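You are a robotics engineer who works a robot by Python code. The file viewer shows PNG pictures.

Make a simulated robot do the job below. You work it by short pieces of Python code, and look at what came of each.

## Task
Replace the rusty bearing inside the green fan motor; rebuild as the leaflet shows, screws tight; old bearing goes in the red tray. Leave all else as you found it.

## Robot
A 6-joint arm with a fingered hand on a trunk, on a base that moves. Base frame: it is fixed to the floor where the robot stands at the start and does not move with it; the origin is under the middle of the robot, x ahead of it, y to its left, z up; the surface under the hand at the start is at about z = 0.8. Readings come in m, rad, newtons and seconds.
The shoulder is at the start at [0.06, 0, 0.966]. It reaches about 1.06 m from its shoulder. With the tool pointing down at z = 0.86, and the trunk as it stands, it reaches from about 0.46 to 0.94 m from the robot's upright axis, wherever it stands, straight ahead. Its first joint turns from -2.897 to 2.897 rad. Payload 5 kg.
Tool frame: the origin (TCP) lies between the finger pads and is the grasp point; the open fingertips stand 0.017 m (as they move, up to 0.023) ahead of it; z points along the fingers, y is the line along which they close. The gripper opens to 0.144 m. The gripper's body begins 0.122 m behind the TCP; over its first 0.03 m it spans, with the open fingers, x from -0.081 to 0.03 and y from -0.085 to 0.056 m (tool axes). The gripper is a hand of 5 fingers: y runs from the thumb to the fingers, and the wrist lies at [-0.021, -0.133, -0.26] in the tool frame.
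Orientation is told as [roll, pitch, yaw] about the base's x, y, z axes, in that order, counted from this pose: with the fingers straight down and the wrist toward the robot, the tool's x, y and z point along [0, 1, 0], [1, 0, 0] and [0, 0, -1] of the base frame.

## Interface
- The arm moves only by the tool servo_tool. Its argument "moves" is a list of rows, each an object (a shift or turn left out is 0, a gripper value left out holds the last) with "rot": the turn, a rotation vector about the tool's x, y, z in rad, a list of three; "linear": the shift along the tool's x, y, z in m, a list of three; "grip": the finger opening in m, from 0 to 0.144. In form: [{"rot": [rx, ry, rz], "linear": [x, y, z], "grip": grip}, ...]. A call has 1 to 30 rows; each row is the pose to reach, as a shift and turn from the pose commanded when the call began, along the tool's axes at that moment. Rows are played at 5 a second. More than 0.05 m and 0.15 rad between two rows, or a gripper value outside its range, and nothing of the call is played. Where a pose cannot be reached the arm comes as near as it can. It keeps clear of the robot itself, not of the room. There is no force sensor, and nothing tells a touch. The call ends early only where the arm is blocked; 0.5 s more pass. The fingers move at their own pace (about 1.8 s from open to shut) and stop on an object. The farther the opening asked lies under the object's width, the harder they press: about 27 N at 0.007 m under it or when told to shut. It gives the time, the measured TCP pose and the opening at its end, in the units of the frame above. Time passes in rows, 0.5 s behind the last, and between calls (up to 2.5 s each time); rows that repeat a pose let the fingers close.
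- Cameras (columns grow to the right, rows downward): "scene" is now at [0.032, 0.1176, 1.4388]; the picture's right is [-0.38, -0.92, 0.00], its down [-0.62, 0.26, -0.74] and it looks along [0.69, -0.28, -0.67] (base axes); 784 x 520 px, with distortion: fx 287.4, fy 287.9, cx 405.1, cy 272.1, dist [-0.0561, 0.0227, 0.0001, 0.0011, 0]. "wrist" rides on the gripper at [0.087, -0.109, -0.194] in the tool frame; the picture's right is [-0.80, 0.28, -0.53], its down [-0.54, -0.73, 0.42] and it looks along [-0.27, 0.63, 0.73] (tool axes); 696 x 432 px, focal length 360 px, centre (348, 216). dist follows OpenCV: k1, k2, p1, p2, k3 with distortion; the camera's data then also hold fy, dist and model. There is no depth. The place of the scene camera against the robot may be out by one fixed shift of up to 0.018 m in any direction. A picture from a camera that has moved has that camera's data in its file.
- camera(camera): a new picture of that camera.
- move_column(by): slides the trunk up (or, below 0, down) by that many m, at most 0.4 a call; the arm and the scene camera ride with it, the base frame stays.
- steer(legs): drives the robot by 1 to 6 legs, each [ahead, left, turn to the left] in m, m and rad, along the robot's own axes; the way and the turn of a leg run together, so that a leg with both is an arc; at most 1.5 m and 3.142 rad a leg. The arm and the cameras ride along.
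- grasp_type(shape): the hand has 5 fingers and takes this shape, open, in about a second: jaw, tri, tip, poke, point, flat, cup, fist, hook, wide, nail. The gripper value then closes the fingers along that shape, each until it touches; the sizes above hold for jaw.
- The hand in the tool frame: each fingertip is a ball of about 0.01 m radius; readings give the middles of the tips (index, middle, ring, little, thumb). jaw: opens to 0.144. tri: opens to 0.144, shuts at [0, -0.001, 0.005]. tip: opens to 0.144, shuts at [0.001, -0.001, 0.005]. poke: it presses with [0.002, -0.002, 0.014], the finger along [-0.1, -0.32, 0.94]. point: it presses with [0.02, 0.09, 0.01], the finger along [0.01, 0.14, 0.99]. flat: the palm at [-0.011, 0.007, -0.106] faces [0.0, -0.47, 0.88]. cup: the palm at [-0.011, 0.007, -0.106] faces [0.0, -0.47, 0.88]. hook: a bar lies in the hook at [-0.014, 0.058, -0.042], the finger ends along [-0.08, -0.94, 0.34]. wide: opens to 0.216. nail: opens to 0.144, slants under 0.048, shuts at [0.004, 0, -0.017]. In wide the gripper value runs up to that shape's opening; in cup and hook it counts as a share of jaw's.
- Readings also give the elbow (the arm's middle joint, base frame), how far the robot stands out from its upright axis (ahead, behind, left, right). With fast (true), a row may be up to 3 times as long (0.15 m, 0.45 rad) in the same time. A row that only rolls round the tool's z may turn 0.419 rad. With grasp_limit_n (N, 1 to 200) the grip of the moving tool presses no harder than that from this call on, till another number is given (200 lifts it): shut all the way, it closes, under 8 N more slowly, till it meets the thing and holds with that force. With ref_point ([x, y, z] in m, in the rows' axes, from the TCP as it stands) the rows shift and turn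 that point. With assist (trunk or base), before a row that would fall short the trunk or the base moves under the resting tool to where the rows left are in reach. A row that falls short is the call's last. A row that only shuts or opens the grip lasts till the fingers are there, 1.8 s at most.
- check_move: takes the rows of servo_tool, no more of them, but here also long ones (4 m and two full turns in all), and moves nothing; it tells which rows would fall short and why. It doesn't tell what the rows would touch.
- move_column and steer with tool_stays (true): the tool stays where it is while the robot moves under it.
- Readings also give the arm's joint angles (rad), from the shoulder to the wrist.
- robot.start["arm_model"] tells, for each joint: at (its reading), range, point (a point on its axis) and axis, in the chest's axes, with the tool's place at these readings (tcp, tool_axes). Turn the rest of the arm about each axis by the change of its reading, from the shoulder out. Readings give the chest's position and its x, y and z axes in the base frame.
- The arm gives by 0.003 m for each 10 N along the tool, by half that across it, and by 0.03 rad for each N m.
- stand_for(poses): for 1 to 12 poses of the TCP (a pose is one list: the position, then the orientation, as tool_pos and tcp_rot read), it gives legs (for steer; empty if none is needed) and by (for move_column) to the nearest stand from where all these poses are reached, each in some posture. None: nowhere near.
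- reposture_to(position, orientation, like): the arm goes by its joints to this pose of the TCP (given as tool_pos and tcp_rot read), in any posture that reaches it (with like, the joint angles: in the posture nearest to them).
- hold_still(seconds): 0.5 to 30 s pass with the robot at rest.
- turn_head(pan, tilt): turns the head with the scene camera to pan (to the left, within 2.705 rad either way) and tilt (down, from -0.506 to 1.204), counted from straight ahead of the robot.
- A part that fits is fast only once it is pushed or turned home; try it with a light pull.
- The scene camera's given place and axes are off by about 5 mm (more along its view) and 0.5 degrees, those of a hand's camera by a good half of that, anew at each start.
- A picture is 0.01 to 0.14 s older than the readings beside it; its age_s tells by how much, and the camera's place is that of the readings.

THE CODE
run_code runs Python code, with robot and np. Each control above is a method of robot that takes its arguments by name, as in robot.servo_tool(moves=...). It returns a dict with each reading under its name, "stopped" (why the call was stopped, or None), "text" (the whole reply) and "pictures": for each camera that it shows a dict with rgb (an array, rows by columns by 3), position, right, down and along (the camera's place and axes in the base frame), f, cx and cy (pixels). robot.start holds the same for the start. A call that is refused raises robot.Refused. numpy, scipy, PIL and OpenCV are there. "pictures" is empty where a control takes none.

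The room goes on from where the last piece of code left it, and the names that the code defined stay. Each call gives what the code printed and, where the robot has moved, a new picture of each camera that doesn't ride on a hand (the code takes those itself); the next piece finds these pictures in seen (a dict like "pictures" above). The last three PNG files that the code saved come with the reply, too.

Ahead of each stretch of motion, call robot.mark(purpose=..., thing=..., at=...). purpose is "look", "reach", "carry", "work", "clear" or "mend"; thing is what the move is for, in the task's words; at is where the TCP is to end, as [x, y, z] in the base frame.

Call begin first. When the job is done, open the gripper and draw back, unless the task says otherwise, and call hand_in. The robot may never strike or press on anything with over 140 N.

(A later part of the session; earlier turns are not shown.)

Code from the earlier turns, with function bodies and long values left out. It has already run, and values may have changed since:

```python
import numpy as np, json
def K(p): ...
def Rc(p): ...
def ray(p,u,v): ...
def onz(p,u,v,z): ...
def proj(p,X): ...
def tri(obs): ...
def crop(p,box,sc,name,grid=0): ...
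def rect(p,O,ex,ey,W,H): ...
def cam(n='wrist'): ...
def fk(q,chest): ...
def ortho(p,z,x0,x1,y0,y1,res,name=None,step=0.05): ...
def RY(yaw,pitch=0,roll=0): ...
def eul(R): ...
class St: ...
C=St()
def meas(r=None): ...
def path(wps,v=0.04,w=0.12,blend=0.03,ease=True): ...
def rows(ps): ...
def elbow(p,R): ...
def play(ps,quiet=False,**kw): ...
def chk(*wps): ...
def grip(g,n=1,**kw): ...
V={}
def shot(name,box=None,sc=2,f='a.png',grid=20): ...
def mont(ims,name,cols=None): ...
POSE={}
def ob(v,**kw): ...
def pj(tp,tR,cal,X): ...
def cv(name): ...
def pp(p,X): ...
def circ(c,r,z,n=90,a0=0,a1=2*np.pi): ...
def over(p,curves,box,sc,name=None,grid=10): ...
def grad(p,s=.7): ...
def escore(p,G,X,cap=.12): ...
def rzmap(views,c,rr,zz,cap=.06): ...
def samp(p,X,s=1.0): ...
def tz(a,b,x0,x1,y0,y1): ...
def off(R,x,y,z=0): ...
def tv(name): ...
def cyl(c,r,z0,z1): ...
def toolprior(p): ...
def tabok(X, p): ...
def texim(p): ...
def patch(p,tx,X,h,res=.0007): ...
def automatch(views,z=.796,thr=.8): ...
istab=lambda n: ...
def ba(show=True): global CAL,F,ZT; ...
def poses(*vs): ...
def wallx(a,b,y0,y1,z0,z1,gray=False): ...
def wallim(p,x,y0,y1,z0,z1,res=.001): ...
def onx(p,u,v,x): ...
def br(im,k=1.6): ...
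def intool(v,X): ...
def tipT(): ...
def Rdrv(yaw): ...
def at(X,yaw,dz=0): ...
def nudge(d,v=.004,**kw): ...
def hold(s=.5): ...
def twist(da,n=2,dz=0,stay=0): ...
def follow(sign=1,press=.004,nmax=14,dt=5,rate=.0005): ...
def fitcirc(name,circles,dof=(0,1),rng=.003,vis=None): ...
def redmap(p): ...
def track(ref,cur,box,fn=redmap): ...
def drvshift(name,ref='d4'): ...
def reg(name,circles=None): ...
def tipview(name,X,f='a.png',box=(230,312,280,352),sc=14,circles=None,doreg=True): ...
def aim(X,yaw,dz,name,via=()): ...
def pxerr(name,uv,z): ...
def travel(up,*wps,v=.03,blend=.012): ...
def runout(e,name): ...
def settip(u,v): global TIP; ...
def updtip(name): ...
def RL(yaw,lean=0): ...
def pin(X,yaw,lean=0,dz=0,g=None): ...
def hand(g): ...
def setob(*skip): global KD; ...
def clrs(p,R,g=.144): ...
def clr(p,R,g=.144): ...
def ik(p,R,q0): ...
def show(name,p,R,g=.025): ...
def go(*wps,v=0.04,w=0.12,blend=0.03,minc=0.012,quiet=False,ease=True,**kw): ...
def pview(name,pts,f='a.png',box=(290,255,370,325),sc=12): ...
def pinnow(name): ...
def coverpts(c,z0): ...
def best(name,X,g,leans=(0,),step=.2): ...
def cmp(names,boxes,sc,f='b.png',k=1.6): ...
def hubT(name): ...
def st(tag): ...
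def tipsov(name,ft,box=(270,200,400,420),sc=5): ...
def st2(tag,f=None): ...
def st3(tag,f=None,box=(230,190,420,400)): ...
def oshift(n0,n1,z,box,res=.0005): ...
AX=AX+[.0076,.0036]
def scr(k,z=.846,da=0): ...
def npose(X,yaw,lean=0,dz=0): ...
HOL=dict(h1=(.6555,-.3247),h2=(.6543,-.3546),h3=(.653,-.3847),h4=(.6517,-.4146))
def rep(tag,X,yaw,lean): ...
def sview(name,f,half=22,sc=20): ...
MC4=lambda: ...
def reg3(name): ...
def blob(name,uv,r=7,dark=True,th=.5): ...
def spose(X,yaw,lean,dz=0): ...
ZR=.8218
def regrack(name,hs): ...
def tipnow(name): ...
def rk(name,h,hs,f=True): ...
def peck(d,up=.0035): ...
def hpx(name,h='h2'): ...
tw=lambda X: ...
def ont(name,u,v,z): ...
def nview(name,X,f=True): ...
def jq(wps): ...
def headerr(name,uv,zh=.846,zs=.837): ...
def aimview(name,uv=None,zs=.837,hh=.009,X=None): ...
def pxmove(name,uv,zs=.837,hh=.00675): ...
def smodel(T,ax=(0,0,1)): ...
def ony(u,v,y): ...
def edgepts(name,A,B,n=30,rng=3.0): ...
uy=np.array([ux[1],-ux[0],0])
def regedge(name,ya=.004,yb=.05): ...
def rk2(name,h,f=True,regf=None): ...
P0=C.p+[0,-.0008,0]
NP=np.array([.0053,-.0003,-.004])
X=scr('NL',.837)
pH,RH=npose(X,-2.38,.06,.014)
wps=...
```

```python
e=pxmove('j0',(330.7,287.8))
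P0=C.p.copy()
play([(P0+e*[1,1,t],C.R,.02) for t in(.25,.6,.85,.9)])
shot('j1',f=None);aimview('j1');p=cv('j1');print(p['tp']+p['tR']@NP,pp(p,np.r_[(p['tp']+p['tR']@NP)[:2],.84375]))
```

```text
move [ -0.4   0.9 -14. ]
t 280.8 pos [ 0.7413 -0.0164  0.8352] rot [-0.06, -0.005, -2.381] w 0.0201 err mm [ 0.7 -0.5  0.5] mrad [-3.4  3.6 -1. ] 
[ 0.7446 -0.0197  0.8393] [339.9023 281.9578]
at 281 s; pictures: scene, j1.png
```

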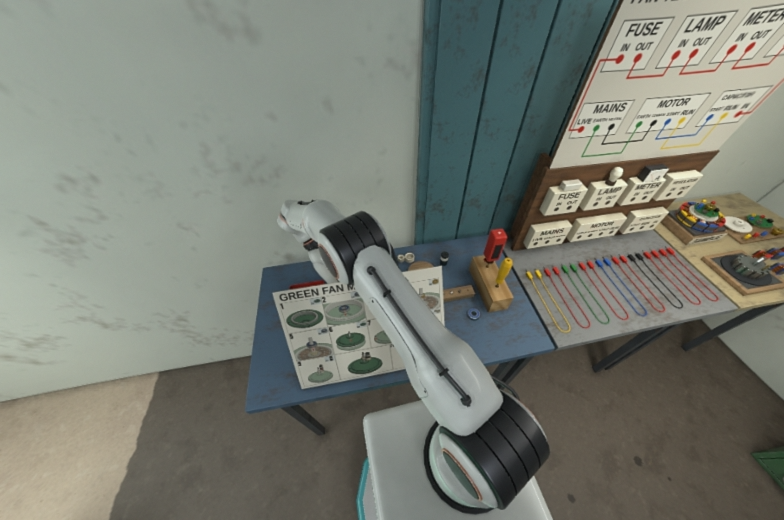

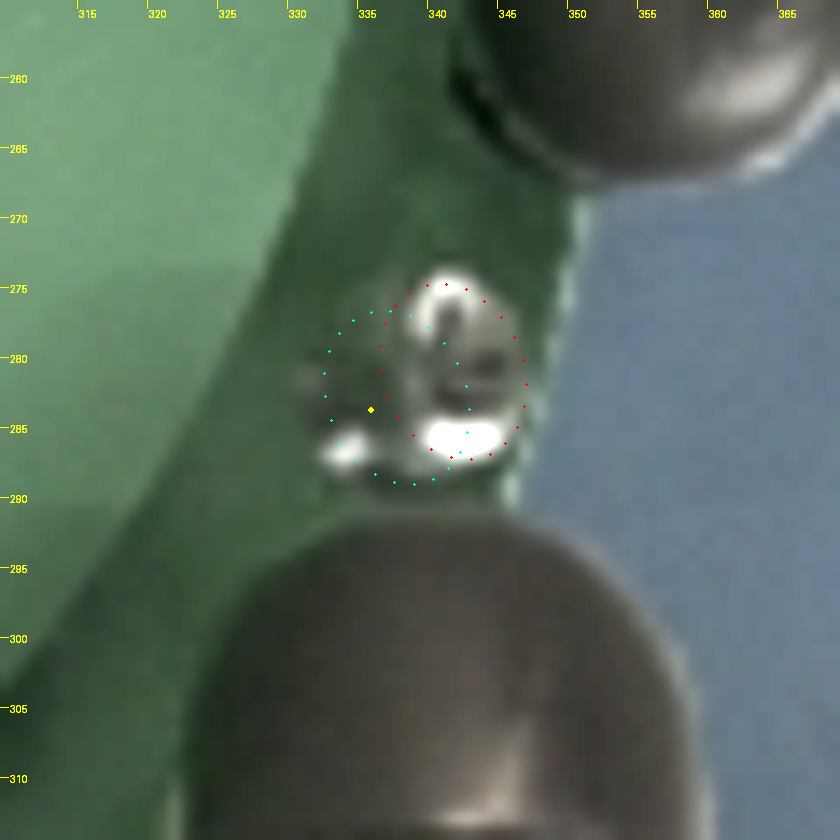

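```python
e=pxmove('j1',(339.7,281.3))
P0=C.p+e
play([(P0,C.R,.016)],grasp_limit_n=5)
r=grip(0);r=grip(0);r=grip(0);print(r['fingertips'])
shot('j3',f=None)
P0=C.p.copy()
robot.mark(purpose='carry',thing='screw (near left)',at=(P0+[0,0,.028]).tolist())
r=play([(P0+[0,0,z],C.R,0) for z in(.004,.010,.018,.026)]);print(r['fingertips'])
shot('j4',f=None)
mont([br(crop(V[n],(310,260,355,305),14,None,5),2) for n in('j3','j4')],'j34.png')
```

```text
move [-0.  -0.4 -2.3]
t 281.4 pos [ 0.7413 -0.0177  0.8337] rot [-0.059, -0.007, -2.385] w 0.0181 err mm [ 0.8 -1.3  1.3] mrad [-5.5  4.4 -5. ] 
t 282.9 pos [ 0.7404 -0.0167  0.8341] rot [-0.06, -0.003, -2.381] w 0.0082 err mm [-0.1 -0.3  1.7] mrad [-2.1  2.2 -1. ] 
t 283.6 pos [ 0.7404 -0.0166  0.8344] rot [-0.06, -0.003, -2.381] w 0.0062 err mm [-0.1 -0.2  2. ] mrad [-2.1  2.2 -1. ] 
t 283.9 pos [ 0.7404 -0.0166  0.8342] rot [-0.06, -0.003, -2.381] w 0.0063 err mm [-0.1 -0.2  1.8] mrad [-2.1  2.2 -1. ] 
[[0.0057, 0.0115, -0.0165], [-0.0129, -0.0038, -0.081], [-0.035, -0.0066, -0.0908], [-0.0516, -0.0088, -0.0984], [0.0022, -0.0125, -0.0194]]
t 285.2 pos [ 0.7396 -0.0168  0.8592] rot [-0.06, -0.003, -2.381] w 0.0024 err mm [-0.9 -0.4  0.8] mrad [-2.1  2.2 -1. ] 
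[[0.0058, 0.0109, -0.0159], [-0.0119, -0.0052, -0.0775], [-0.0353, -0.0079, -0.0872], [-0.0511, -0.0096, -0.0953], [0.0032, -0.0119, -0.0176]]
at 285 s; pictures: scene, j34.png
```

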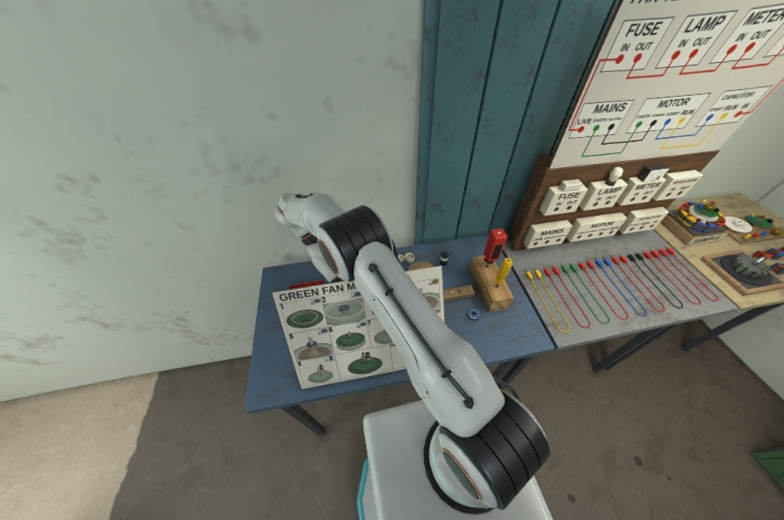

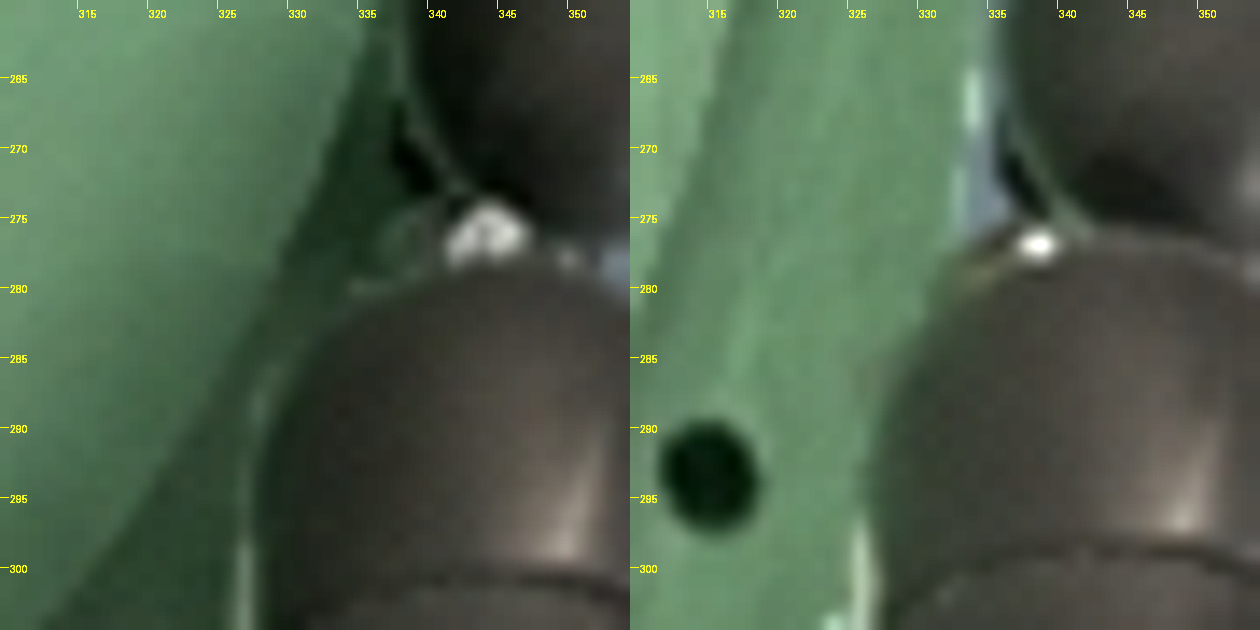

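```python
STIP=ony(327.8,286.2,.0003);print(STIP)
H=np.r_[HOL['h4'],ZR];pH,RH=spose(H,-3.02,.06,.010)
print({k:round(v,3) for k,v in clrs(pH-[0,0,.018],RH,.03).items()})
wps=((C.p+[0,0,.10],C.R,0),(np.array([.72,-.17,1.03]),RL(-2.6,.06),0),(pH+[.012,.04,.16],RH,0),(pH+[0,0,.06],RH,0),(pH+[0,0,.02],RH,0),(pH,RH,0))
jq(wps);chk(*wps)
robot.mark(purpose='carry',thing='screw (near left)',at=spose(H,-3.02,.06,-.007)[0].tolist())
go(*wps,v=.035,w=.09,blend=.04,minc=.012)
e=rk2('l0','h4',regf=lambda n:regrack(n,['h4']));br(crop(V['l0'],(0,0,696,432),2,None,50),1.3).save('l0f.png')
```

```text
[0.0063 0.0003 0.0053]
{'leaf': 0.104, 'red': 0.036, 'yel': 0.029, 'block': 0.02, 'wall': 0.097, 'shaft': 0.264, 'cap': 0.083}
n 18 max step [0.07 0.06 0.   0.07 0.05 0.09 0.05] min q6 1.72 end [ 0.3   0.92  0.    1.41 -0.73  1.72  2.27]
clear 0.029 every row is in reach
fingertips at the last pose, as now bent (base frame): [[0.641, -0.416, 0.854], [0.655, -0.401, 0.916], [0.656, -0.378, 0.927], [0.656, -0.363, 0.936], [0.664, -0.412, 0.856]]
t 290.3 pos [ 0.6502 -0.4069  0.838 ] rot [-0.058, -0.004, -3.023] w 0.0018 err mm [-1.1  1.7  0.6] mrad [-2.5  3.7 -3. ] 
l0 D [[-0.2, 0.6, 0.0]]
  tip-hole [-1.9  1.  10.4] hpx [-10.5   5.2] [[4.8, 10.0, -16.2], [2.6, -12.5, -18.1]]
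at 290 s; pictures: scene, l0.png, l0f.png
```

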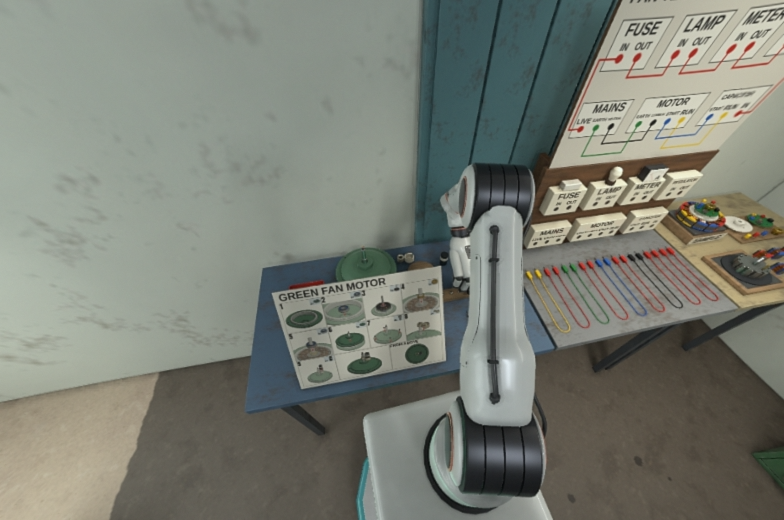

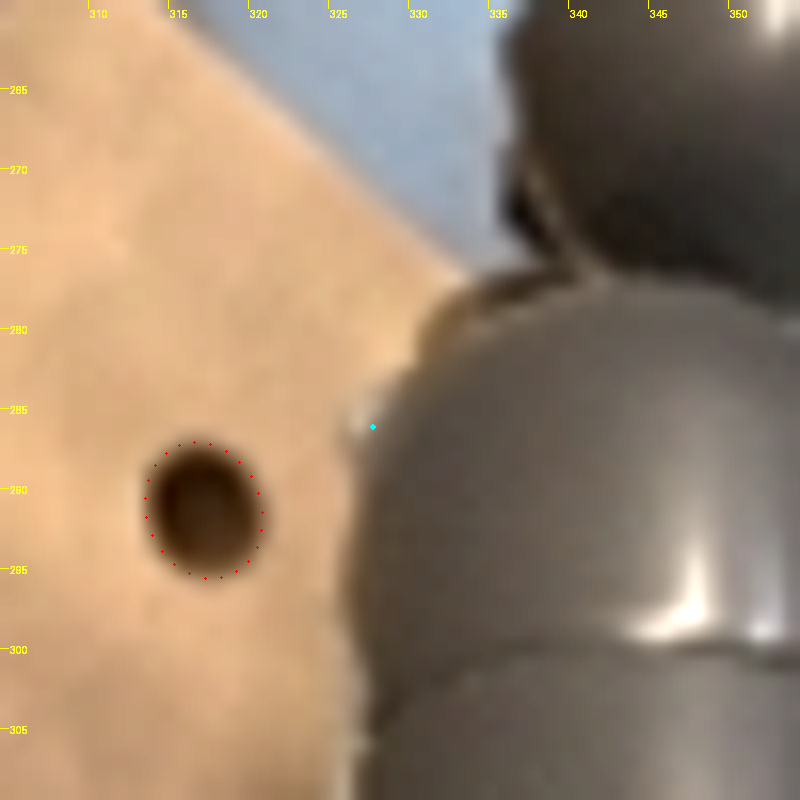

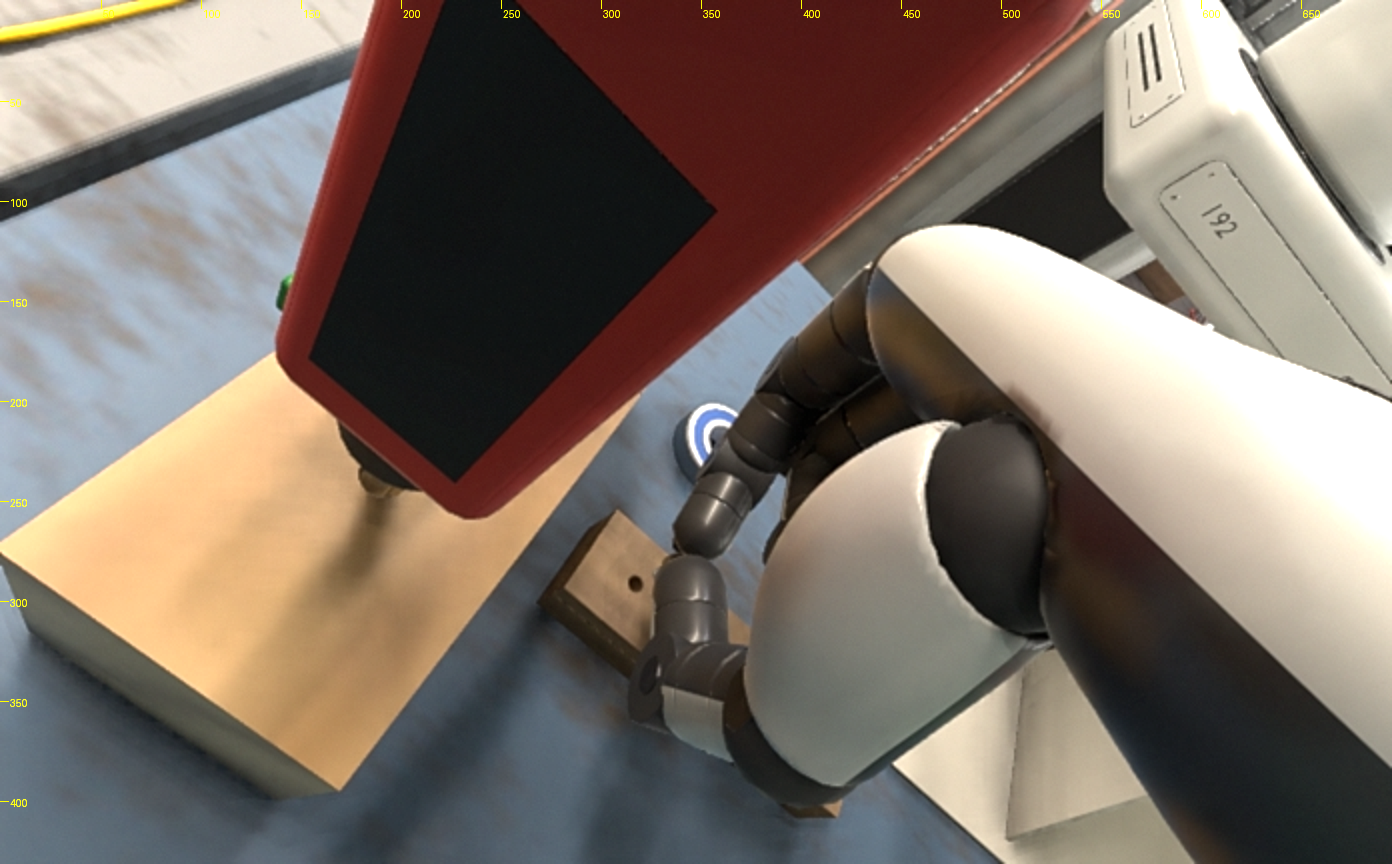

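```python
STIP=ony(328.2,286.5,-.0004);print(STIP)
p=cv('l0');c3=onz(p,308.5,255,ZR);c4=onz(p,282.5,293,ZR);print(c3,c4)
SEG4=[(c3+(c4-c3)*.1,c3+(c4-c3)*.9),(c4-uy*.003,c4-uy*.018),(c3-uy*.003,c3-uy*.012)]
def mkseg(name,segs,z):
    out=[]
    for A,B in segs:
        E=np.array([onz(cv(name),*q,z) for q in edgepts(name,A,B)]);t=(B-A)/np.linalg.norm(B-A);n=np.array([-t[1],t[0],0]);o=np.median((E-A)@n);out.append((A+o*n,B+o*n,n))
    return out
def regseg(name,segs,z):
    POSE.pop(name,None);D=np.zeros(3);tp,tR=toolprior(V[name])[:2]
    for it in range(3):
        POSE[name]=(tp+D,tR);p=cv(name)
        r_=[np.median((np.array([onz(p,*q,z) for q in edgepts(name,A,B)])-A)@n) for A,B,n in segs]
        D[:2]-=np.linalg.lstsq(np.array([n[:2] for A,B,n in segs]),np.array(r_),rcond=None)[0]
    POSE[name]=(tp+D,tR);print(name,'edge D',(D*1000).round(1));return D
S4=mkseg('l0',SEG4,ZR)
d=H+[0,0,.0015]-tipnow('l0');P0=C.p.copy();print(d)
play([(P0+d*[1,1,t],C.R,0) for t in(.35,.75,1)])
e=rk2('l1','h4',regf=lambda n:regseg(n,S4,ZR))
```

```text
[ 0.0065 -0.0004  0.0041]
[ 0.6337 -0.4332  0.8218] [ 0.6682 -0.4347  0.8218]
[ 0.0011 -0.0009 -0.0101]
t 291.2 pos [ 0.6532 -0.4079  0.8289] rot [-0.058, -0.006, -3.023] w 0.0018 err mm [0.8 1.6 1.6] mrad [-2.7  5.7 -3. ] 
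l1 edge D [-1.  0.  0.]
  tip-hole [0.7 0.1 1.9] hpx [-1.2 -0.1] [[4.8, 10.0, -16.2], [2.6, -12.5, -18.1]]
at 291 s; pictures: scene, l1.png
```

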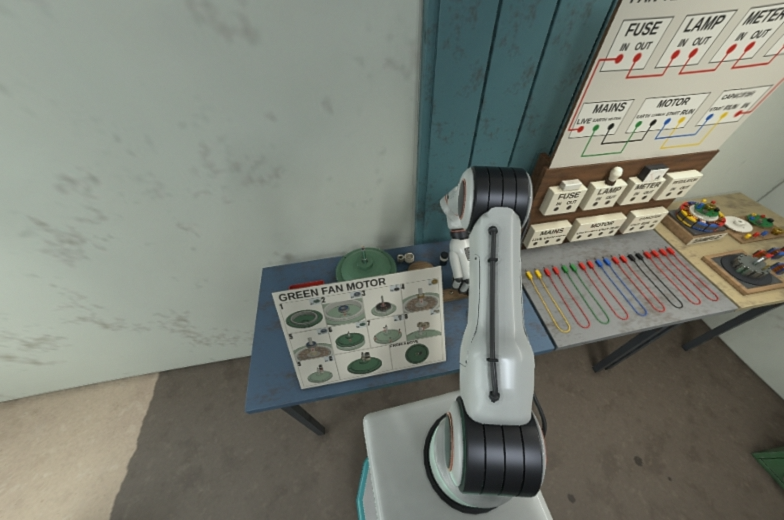

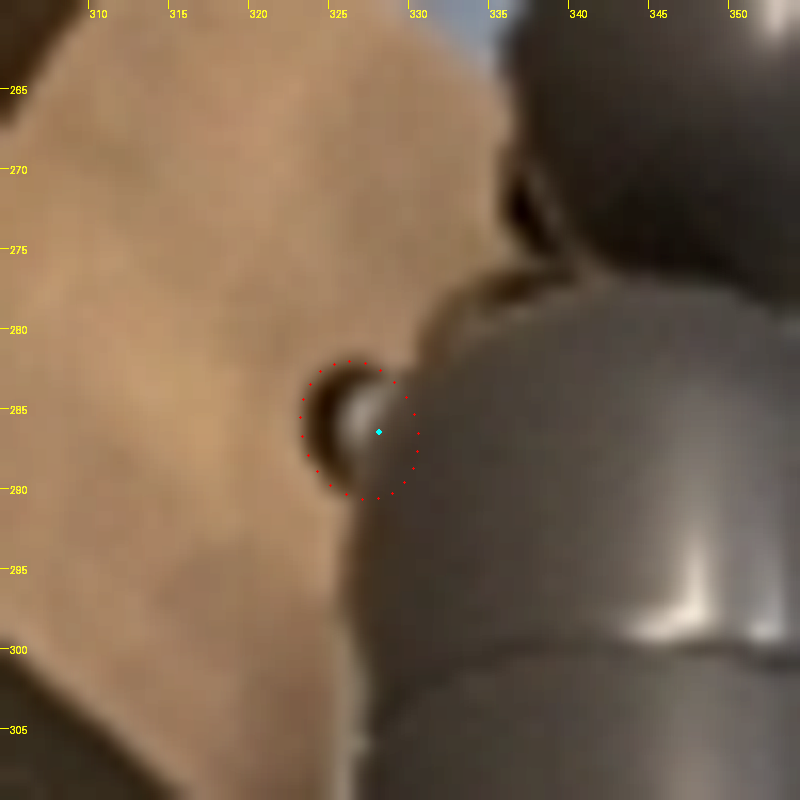

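```python
P0=C.p+[-.0005,-.0001,0]
play([(P0+[0,0,z],C.R,0) for z in(-.002,-.0045,-.007,-.0085)])
e=rk2('l2','h4',regf=lambda n:regseg(n,S4[:2],ZR))
```

```text
t 292.3 pos [ 0.652  -0.4094  0.8203] rot [-0.057, -0.003, -3.024] w 0.0016 err mm [0.1 0.2 1.5] mrad [-3.3  2.6 -4. ] 
l2 edge D [-0.2  0.5  0. ]
  tip-hole [ 0.8 -0.9 -5.7] hpx [ 6.3 -2.4] [[4.8, 10.0, -16.2], [2.6, -12.5, -18.1]]
at 292 s; pictures: scene, l2.png
```

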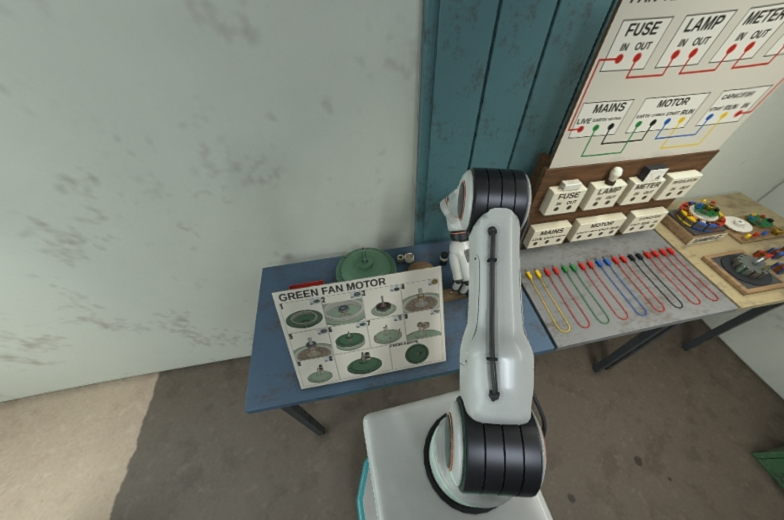

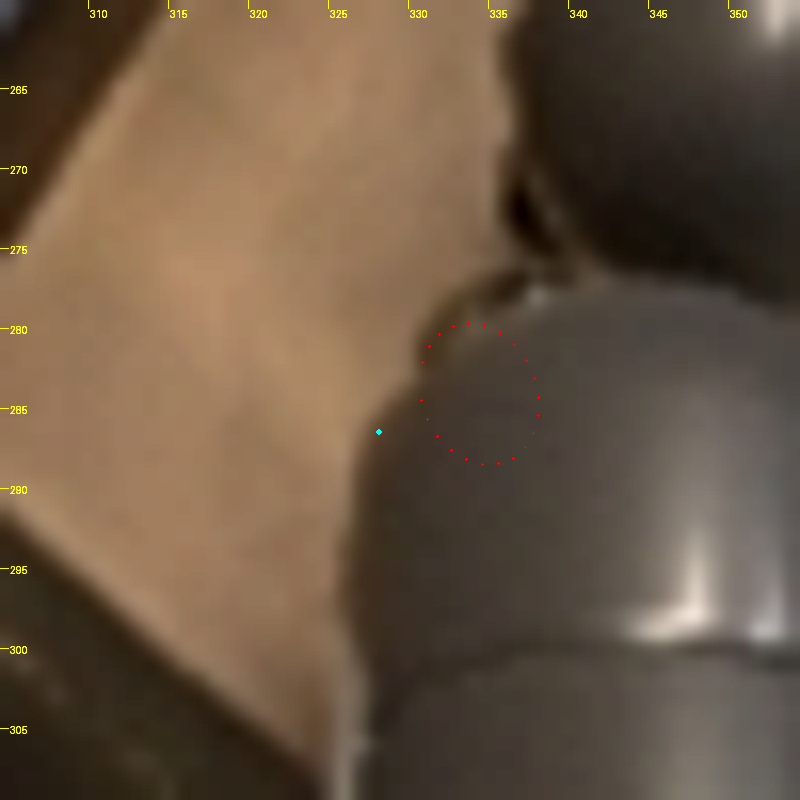

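```python
P0=C.p+[-.0005,.0006,-.001]
play([(P0,C.R,0),(P0,C.R,.018)])
robot.mark(purpose='clear',thing='screw (near left)',at=(P0+[0,0,.03]).tolist())
play([(P0+[0,0,z],C.R,.02) for z in(.006,.016,.03)])
shot('l3',f=None);br(crop(V['l3'],(260,230,400,350),6,None,10),1.5).save('l3.png')
q0=np.array(C.last['joint angles']);HP=np.array([0,0,-.009])
def rep2(tag,X,yaw,lean,g=.058):
    R=RL(yaw,lean);p=np.array(X)-R@HP;c=clrs(p,R,g)
    print(tag,'yaw %.2f lean %.2f'%(yaw,lean),{k:round(v,3) for k,v in c.items() if v<.05},'D %.3f'%elbow(p,R)[2],ik(p,R,q0).round(2))
setob('coverP','rack','shaft')
for yaw in(-1.2,-1.5,-1.8,-2.1,-2.4): rep2('hub',np.r_[AX,.878],yaw,-.2)
PK=np.array([.444,-.503])
for yaw in(-1.8,-2.1,-2.4,-2.7,-3.0,-3.3): rep2('PK',np.r_[PK,.846],yaw,-.2)
```

```text
t 294.0 pos [ 0.652  -0.4089  0.8195] rot [-0.059, -0.004, -3.023] w 0.0183 err mm [0.6 0.1 1.7] mrad [-1.5  3.9 -3. ] 
t 295.1 pos [ 0.6506 -0.409   0.849 ] rot [-0.059, -0.003, -3.025] w 0.0195 err mm [-0.8 -0.   1.2] mrad [-1.3  2.9 -5. ] 
hub yaw -1.20 lean -0.20 {} D 0.559 [-0.38  0.72  0.    1.73 -1.25  0.93  2.17]
hub yaw -1.50 lean -0.20 {} D 0.601 [-0.41  0.81  0.    1.56 -1.15  1.19  2.18]
hub yaw -1.80 lean -0.20 {} D 0.646 [-0.41  0.92  0.    1.36 -1.08  1.46  2.19]
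hub yaw -2.10 lean -0.20 {'wall': 0.039} D 0.689 [-0.39  1.04  0.    1.13 -1.05  1.74  2.21]
hub yaw -2.40 lean -0.20 {'wall': 0.02} D 0.727 [-0.35  1.17  0.    0.87 -1.07  2.04  2.22]
PK yaw -1.80 lean -0.20 {} D 0.286 [ 0.61  0.38  0.    2.6  -2.19  0.68  3.05]
PK yaw -2.10 lean -0.20 {} D 0.320 [ 0.52  0.42  0.    2.5  -1.72  0.75  2.91]
PK yaw -2.40 lean -0.20 {} D 0.362 [ 0.48  0.47  0.    2.38 -1.37  0.87  2.8 ]
PK yaw -2.70 lean -0.20 {} D 0.406 [ 0.48  0.53  0.    2.24 -1.12  1.02  2.75]
PK yaw -3.00 lean -0.20 {} D 0.448 [ 0.51  0.59  0.    2.11 -0.94  1.16  2.74]
PK yaw -3.30 lean -0.20 {'yel': 0.042} D 0.485 [ 0.56  0.65  0.    1.99 -0.81  1.3   2.77]
at 295 s; pictures: scene, l3.png
```

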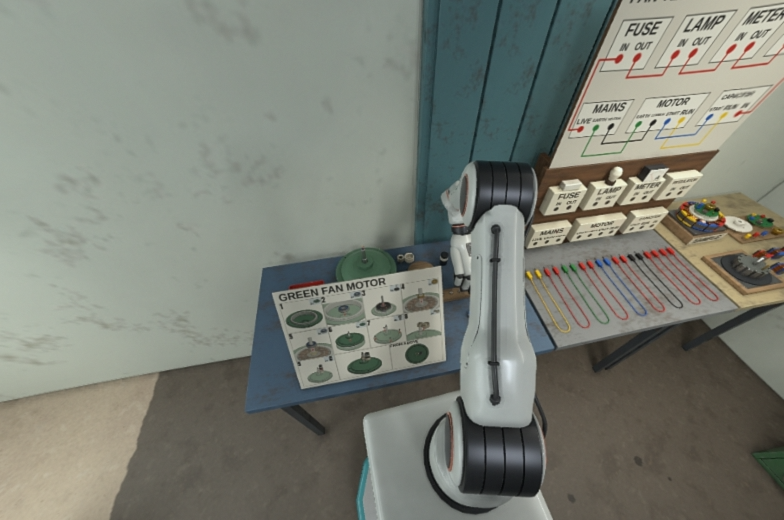

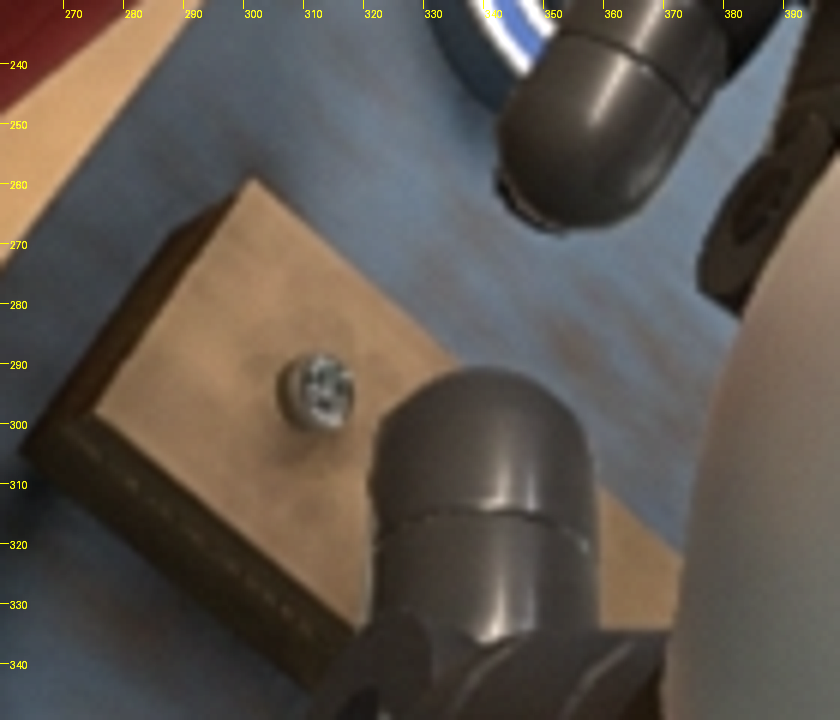

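```python
Rn=RL(-1.9,-.2);Pn=np.r_[AX,.878]-Rn@HP
wps=((C.p+[.005,.02,.12],C.R,.03),(np.array([.74,-.23,1.06]),RL(-2.5,-.1),.05),(Pn+[0,0,.125],Rn,.059),(Pn+[0,0,.05],Rn,.059),(Pn+[0,0,.018],Rn,.059))
setob('coverP','rack','shaft');jq(wps)
robot.mark(purpose='reach',thing='top cover',at=Pn.tolist())
go(*wps,v=.035,w=.09,blend=.03,minc=.012,grasp_limit_n=20)
st2('o0','o0.png');br(crop(V['o0'],(0,0,696,432),2,None,50),1.3).save('o0f.png')
```

```text
n 17 max step [0.08 0.07 0.   0.04 0.06 0.09 0.06] min q6 1.58 end [-0.4   0.93  0.    1.29 -1.08  1.58  2.17]
t 300.3 pos [ 0.8123 -0.0936  0.8882] rot [0.196, 0.001, -1.903] w 0.0587 err mm [-1.2 -1.7  1. ] mrad [ 2.2  3.5 -3. ] 
   o0 w 0.0587 ft [[0.0, 38.4, -5.6], [-0.6, -40.4, -7.2]] D [0.5 1.5 0.5] rho [38.4 40.4] depth [-13.2 -14.7] mid [0.1 1. ]
at 300 s; pictures: scene, o0.png, o0f.png
```

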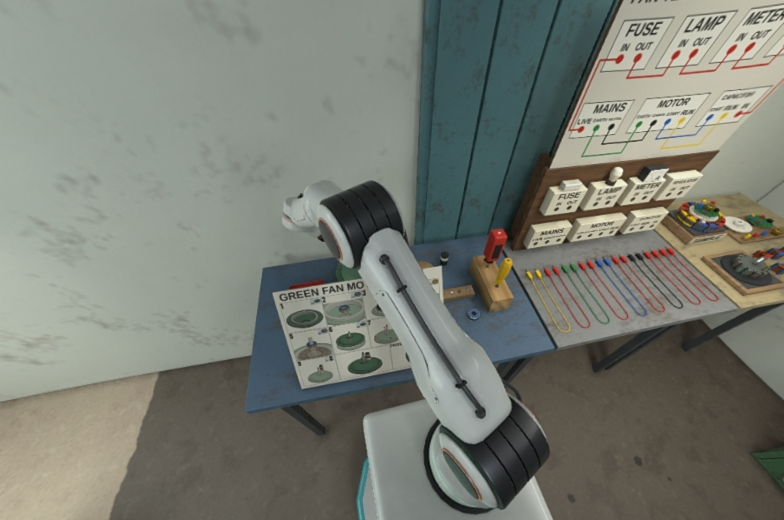

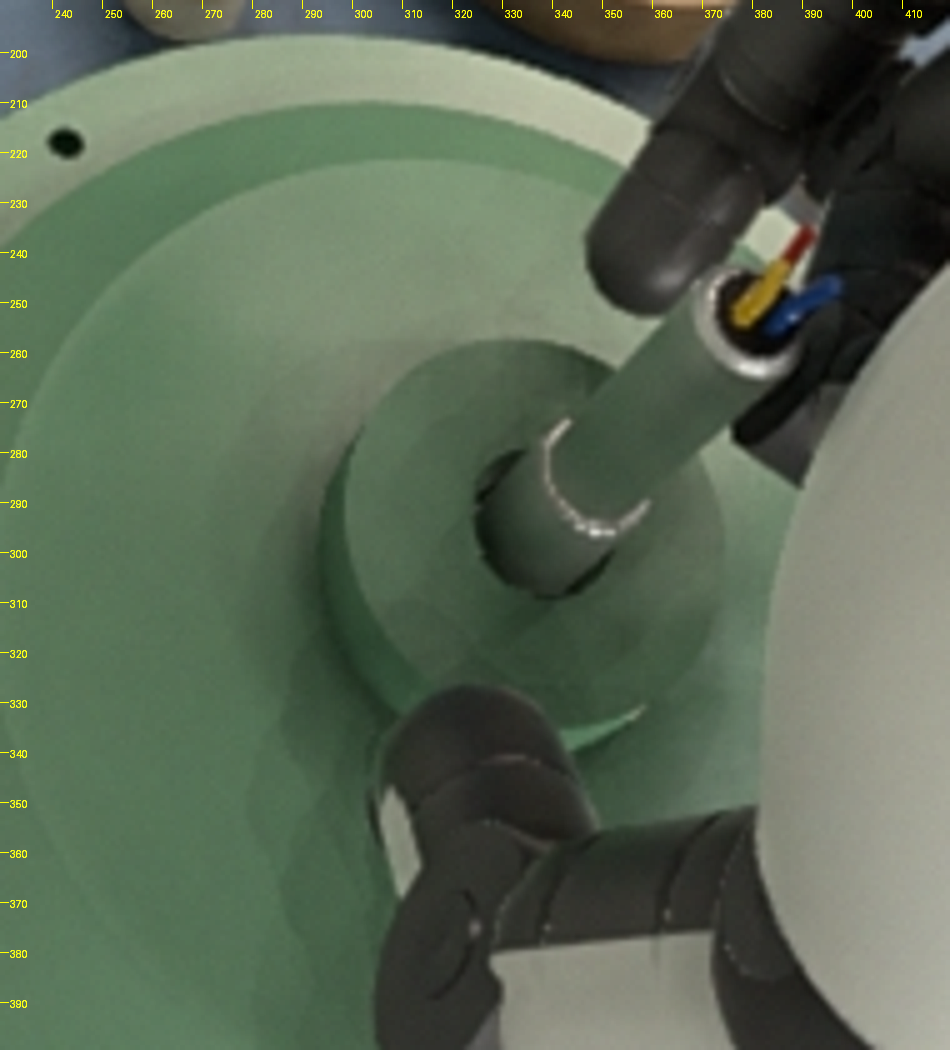

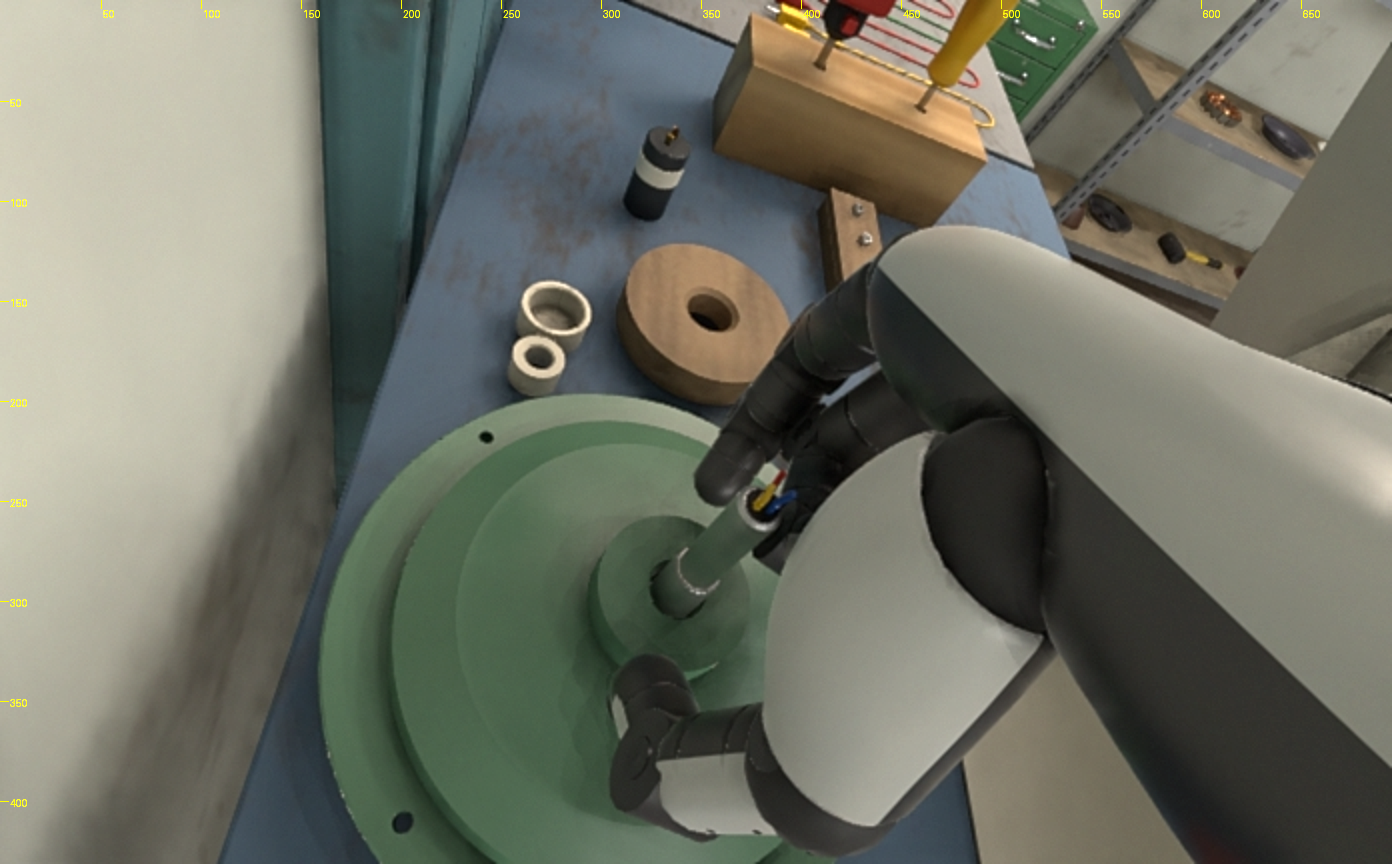

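```python
P0=C.p+[-.0001,-.001,0]
play([(P0+[0,0,z],C.R,.059) for z in(-.005,-.011,-.016,-.019)])
st2('o1')
play([(P0+[0,0,-.022],C.R,.048)],grasp_limit_n=20)
st2('o2','o2.png');print(C.last['fingertips'])
```

```text
t 301.4 pos [ 0.8128 -0.0928  0.8722] rot [0.197, 0.008, -1.903] w 0.0586 err mm [-0.6  0.1  4. ] mrad [ 8.5  0.2 -3. ] 
   o1 w 0.0586 ft [[0.0, 38.4, -5.6], [1.1, -39.9, -8.5]] D [0.6 0.8 1.1] rho [38.3 39.9] depth [ 1.8 -1.9] mid [0.8 0.6]
t 302.1 pos [ 0.8126 -0.0942  0.8666] rot [0.197, 0.002, -1.902] w 0.0518 err mm [-0.8 -1.3  1.4] mrad [ 2.9  2.2 -2. ] 
   o2 w 0.0518 ft [[1.7, 32.2, -12.6], [0.8, -33.8, -15.5]] D [ 0.9  1.6 -0.6] rho [32.8 33.2] depth [ 1.4 -1.4] mid [ 0.8 -0. ]
[[0.0017, 0.0322, -0.0126], [-0.0115, -0.0048, -0.0675], [-0.0352, -0.0098, -0.0798], [-0.0506, -0.0121, -0.0887], [0.0008, -0.0338, -0.0155]]
at 302 s; pictures: scene, o2.png
```

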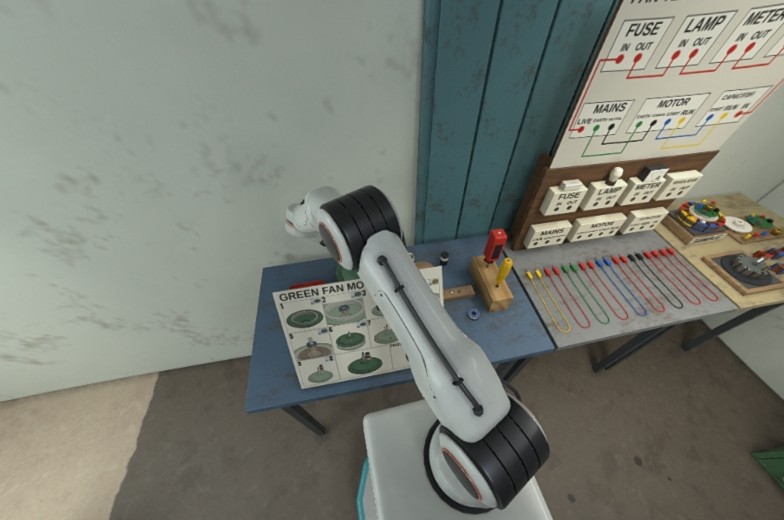

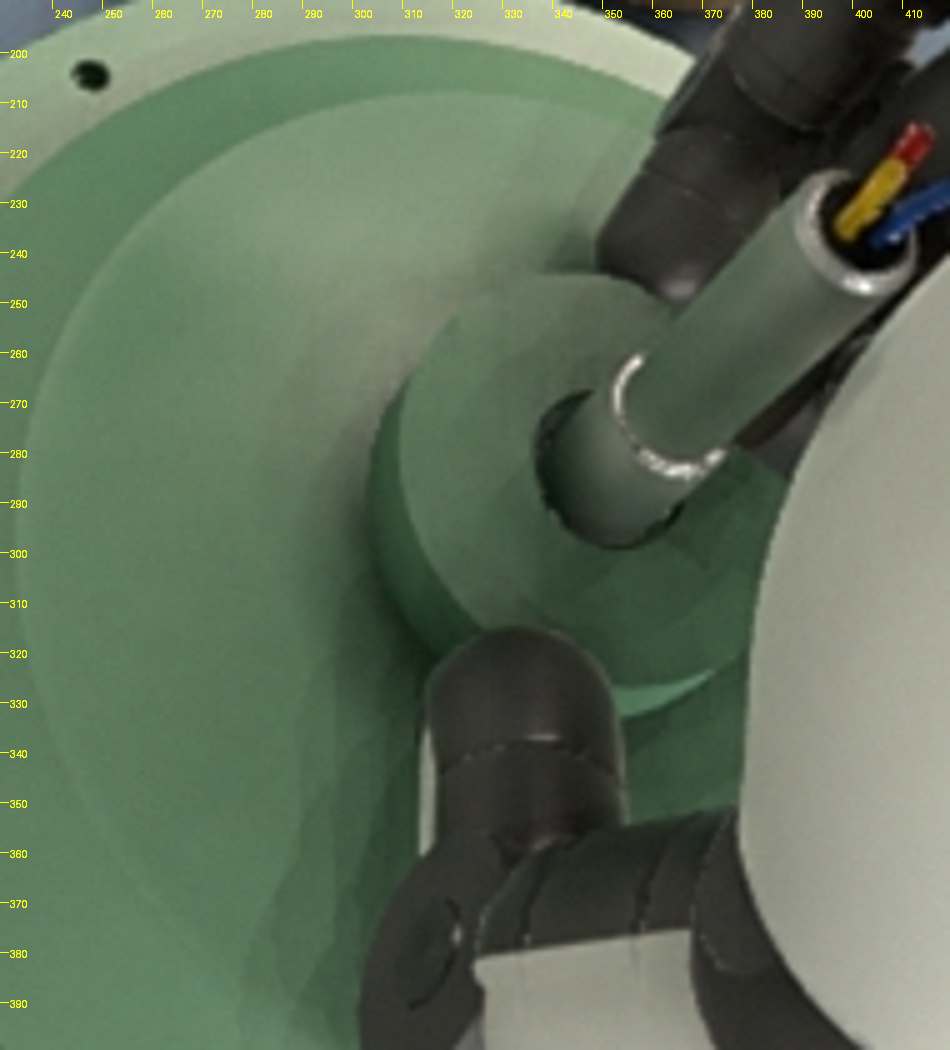

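```python
play([(C.p+[0,0,-.003],C.R,.043)]*2)
st2('o3','o3.png');print(C.last['fingertips'])
```

```text
t 303.0 pos [ 0.8125 -0.0937  0.8662] rot [0.197, 0.002, -1.9] w 0.0504 err mm [-0.9 -0.8  4. ] mrad [2.9 2.2 0. ] 
   o3 w 0.0504 ft [[1.6, 32.0, -14.5], [0.8, -33.8, -15.5]] D [0.6 1.9 0.7] rho [32.1 33.7] depth [-0.3 -1.3] mid [0.4 0.7]
[[0.0016, 0.032, -0.0145], [-0.0118, -0.0046, -0.0817], [-0.0352, -0.0089, -0.092], [-0.0516, -0.0091, -0.0995], [0.0008, -0.0338, -0.0155]]
at 303 s; pictures: scene, o3.png
```

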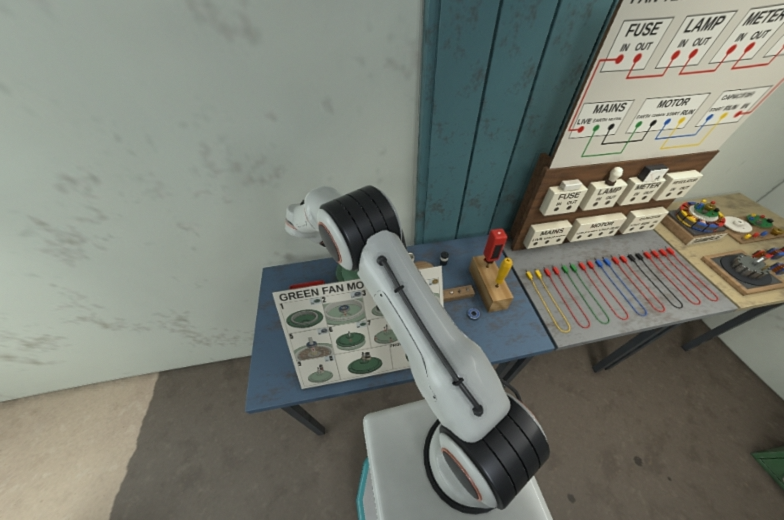

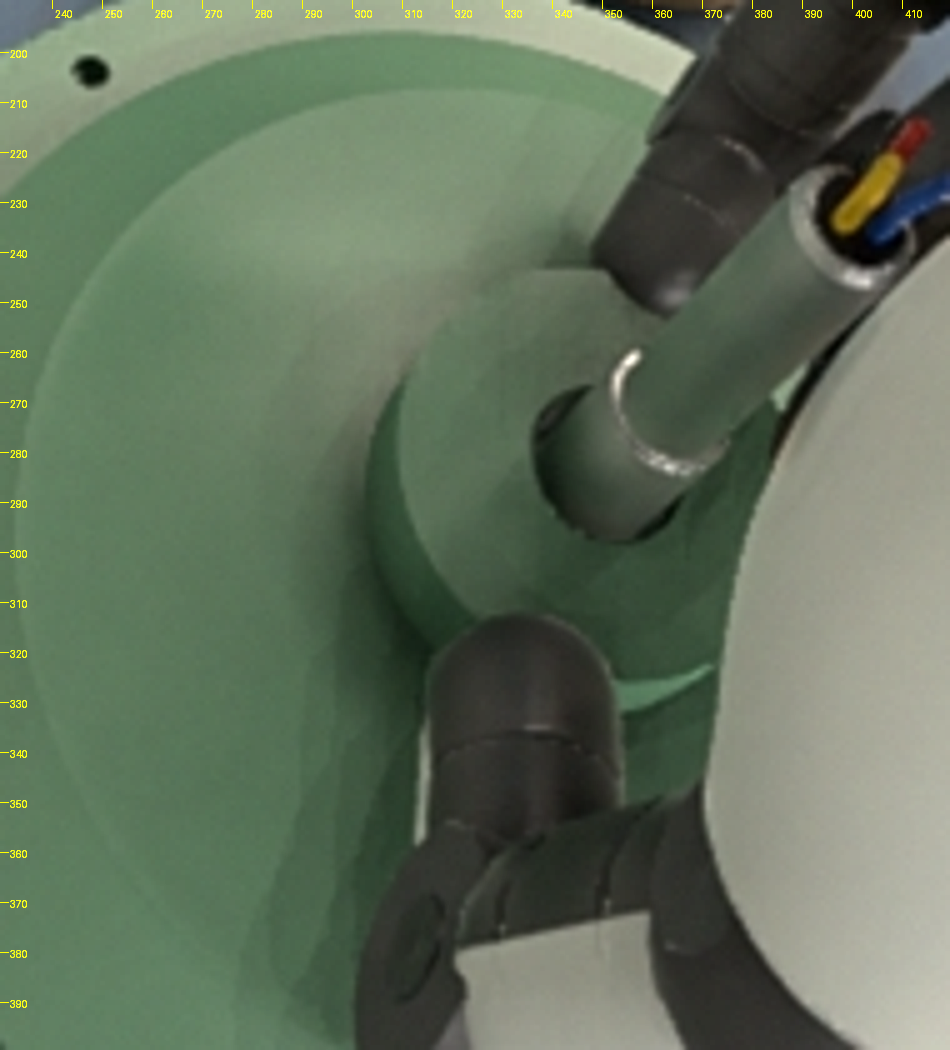

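```python
robot.mark(purpose='carry',thing='top cover',at=(C.p+[0,0,.15]).tolist())
P0=C.p.copy()
play([(P0+[0,0,z],C.R,.043) for z in(.003,.006,.009)])
st2('o4','o4.png');print(C.last['fingertips'])
```

```text
t 304.1 pos [ 0.8134 -0.0931  0.8691] rot [0.197, -0.002, -1.9] w 0.0395 err mm [-0.  -0.2 -2.1] mrad [-0.9  3.5 -0. ] 
   o4 w 0.0395 ft [[3.6, 29.8, -15.6], [1.8, -34.3, -17.3]] D [ 1.5 -0.1 -9.9] rho [30.8 33.5] depth [5.3 4.1] mid [2.6 0.6]
[[0.0036, 0.0298, -0.0156], [-0.0122, -0.0033, -0.0833], [-0.0361, -0.0048, -0.0936], [-0.0517, -0.0087, -0.1012], [0.0018, -0.0343, -0.0173]]
at 304 s; pictures: scene, o4.png
```

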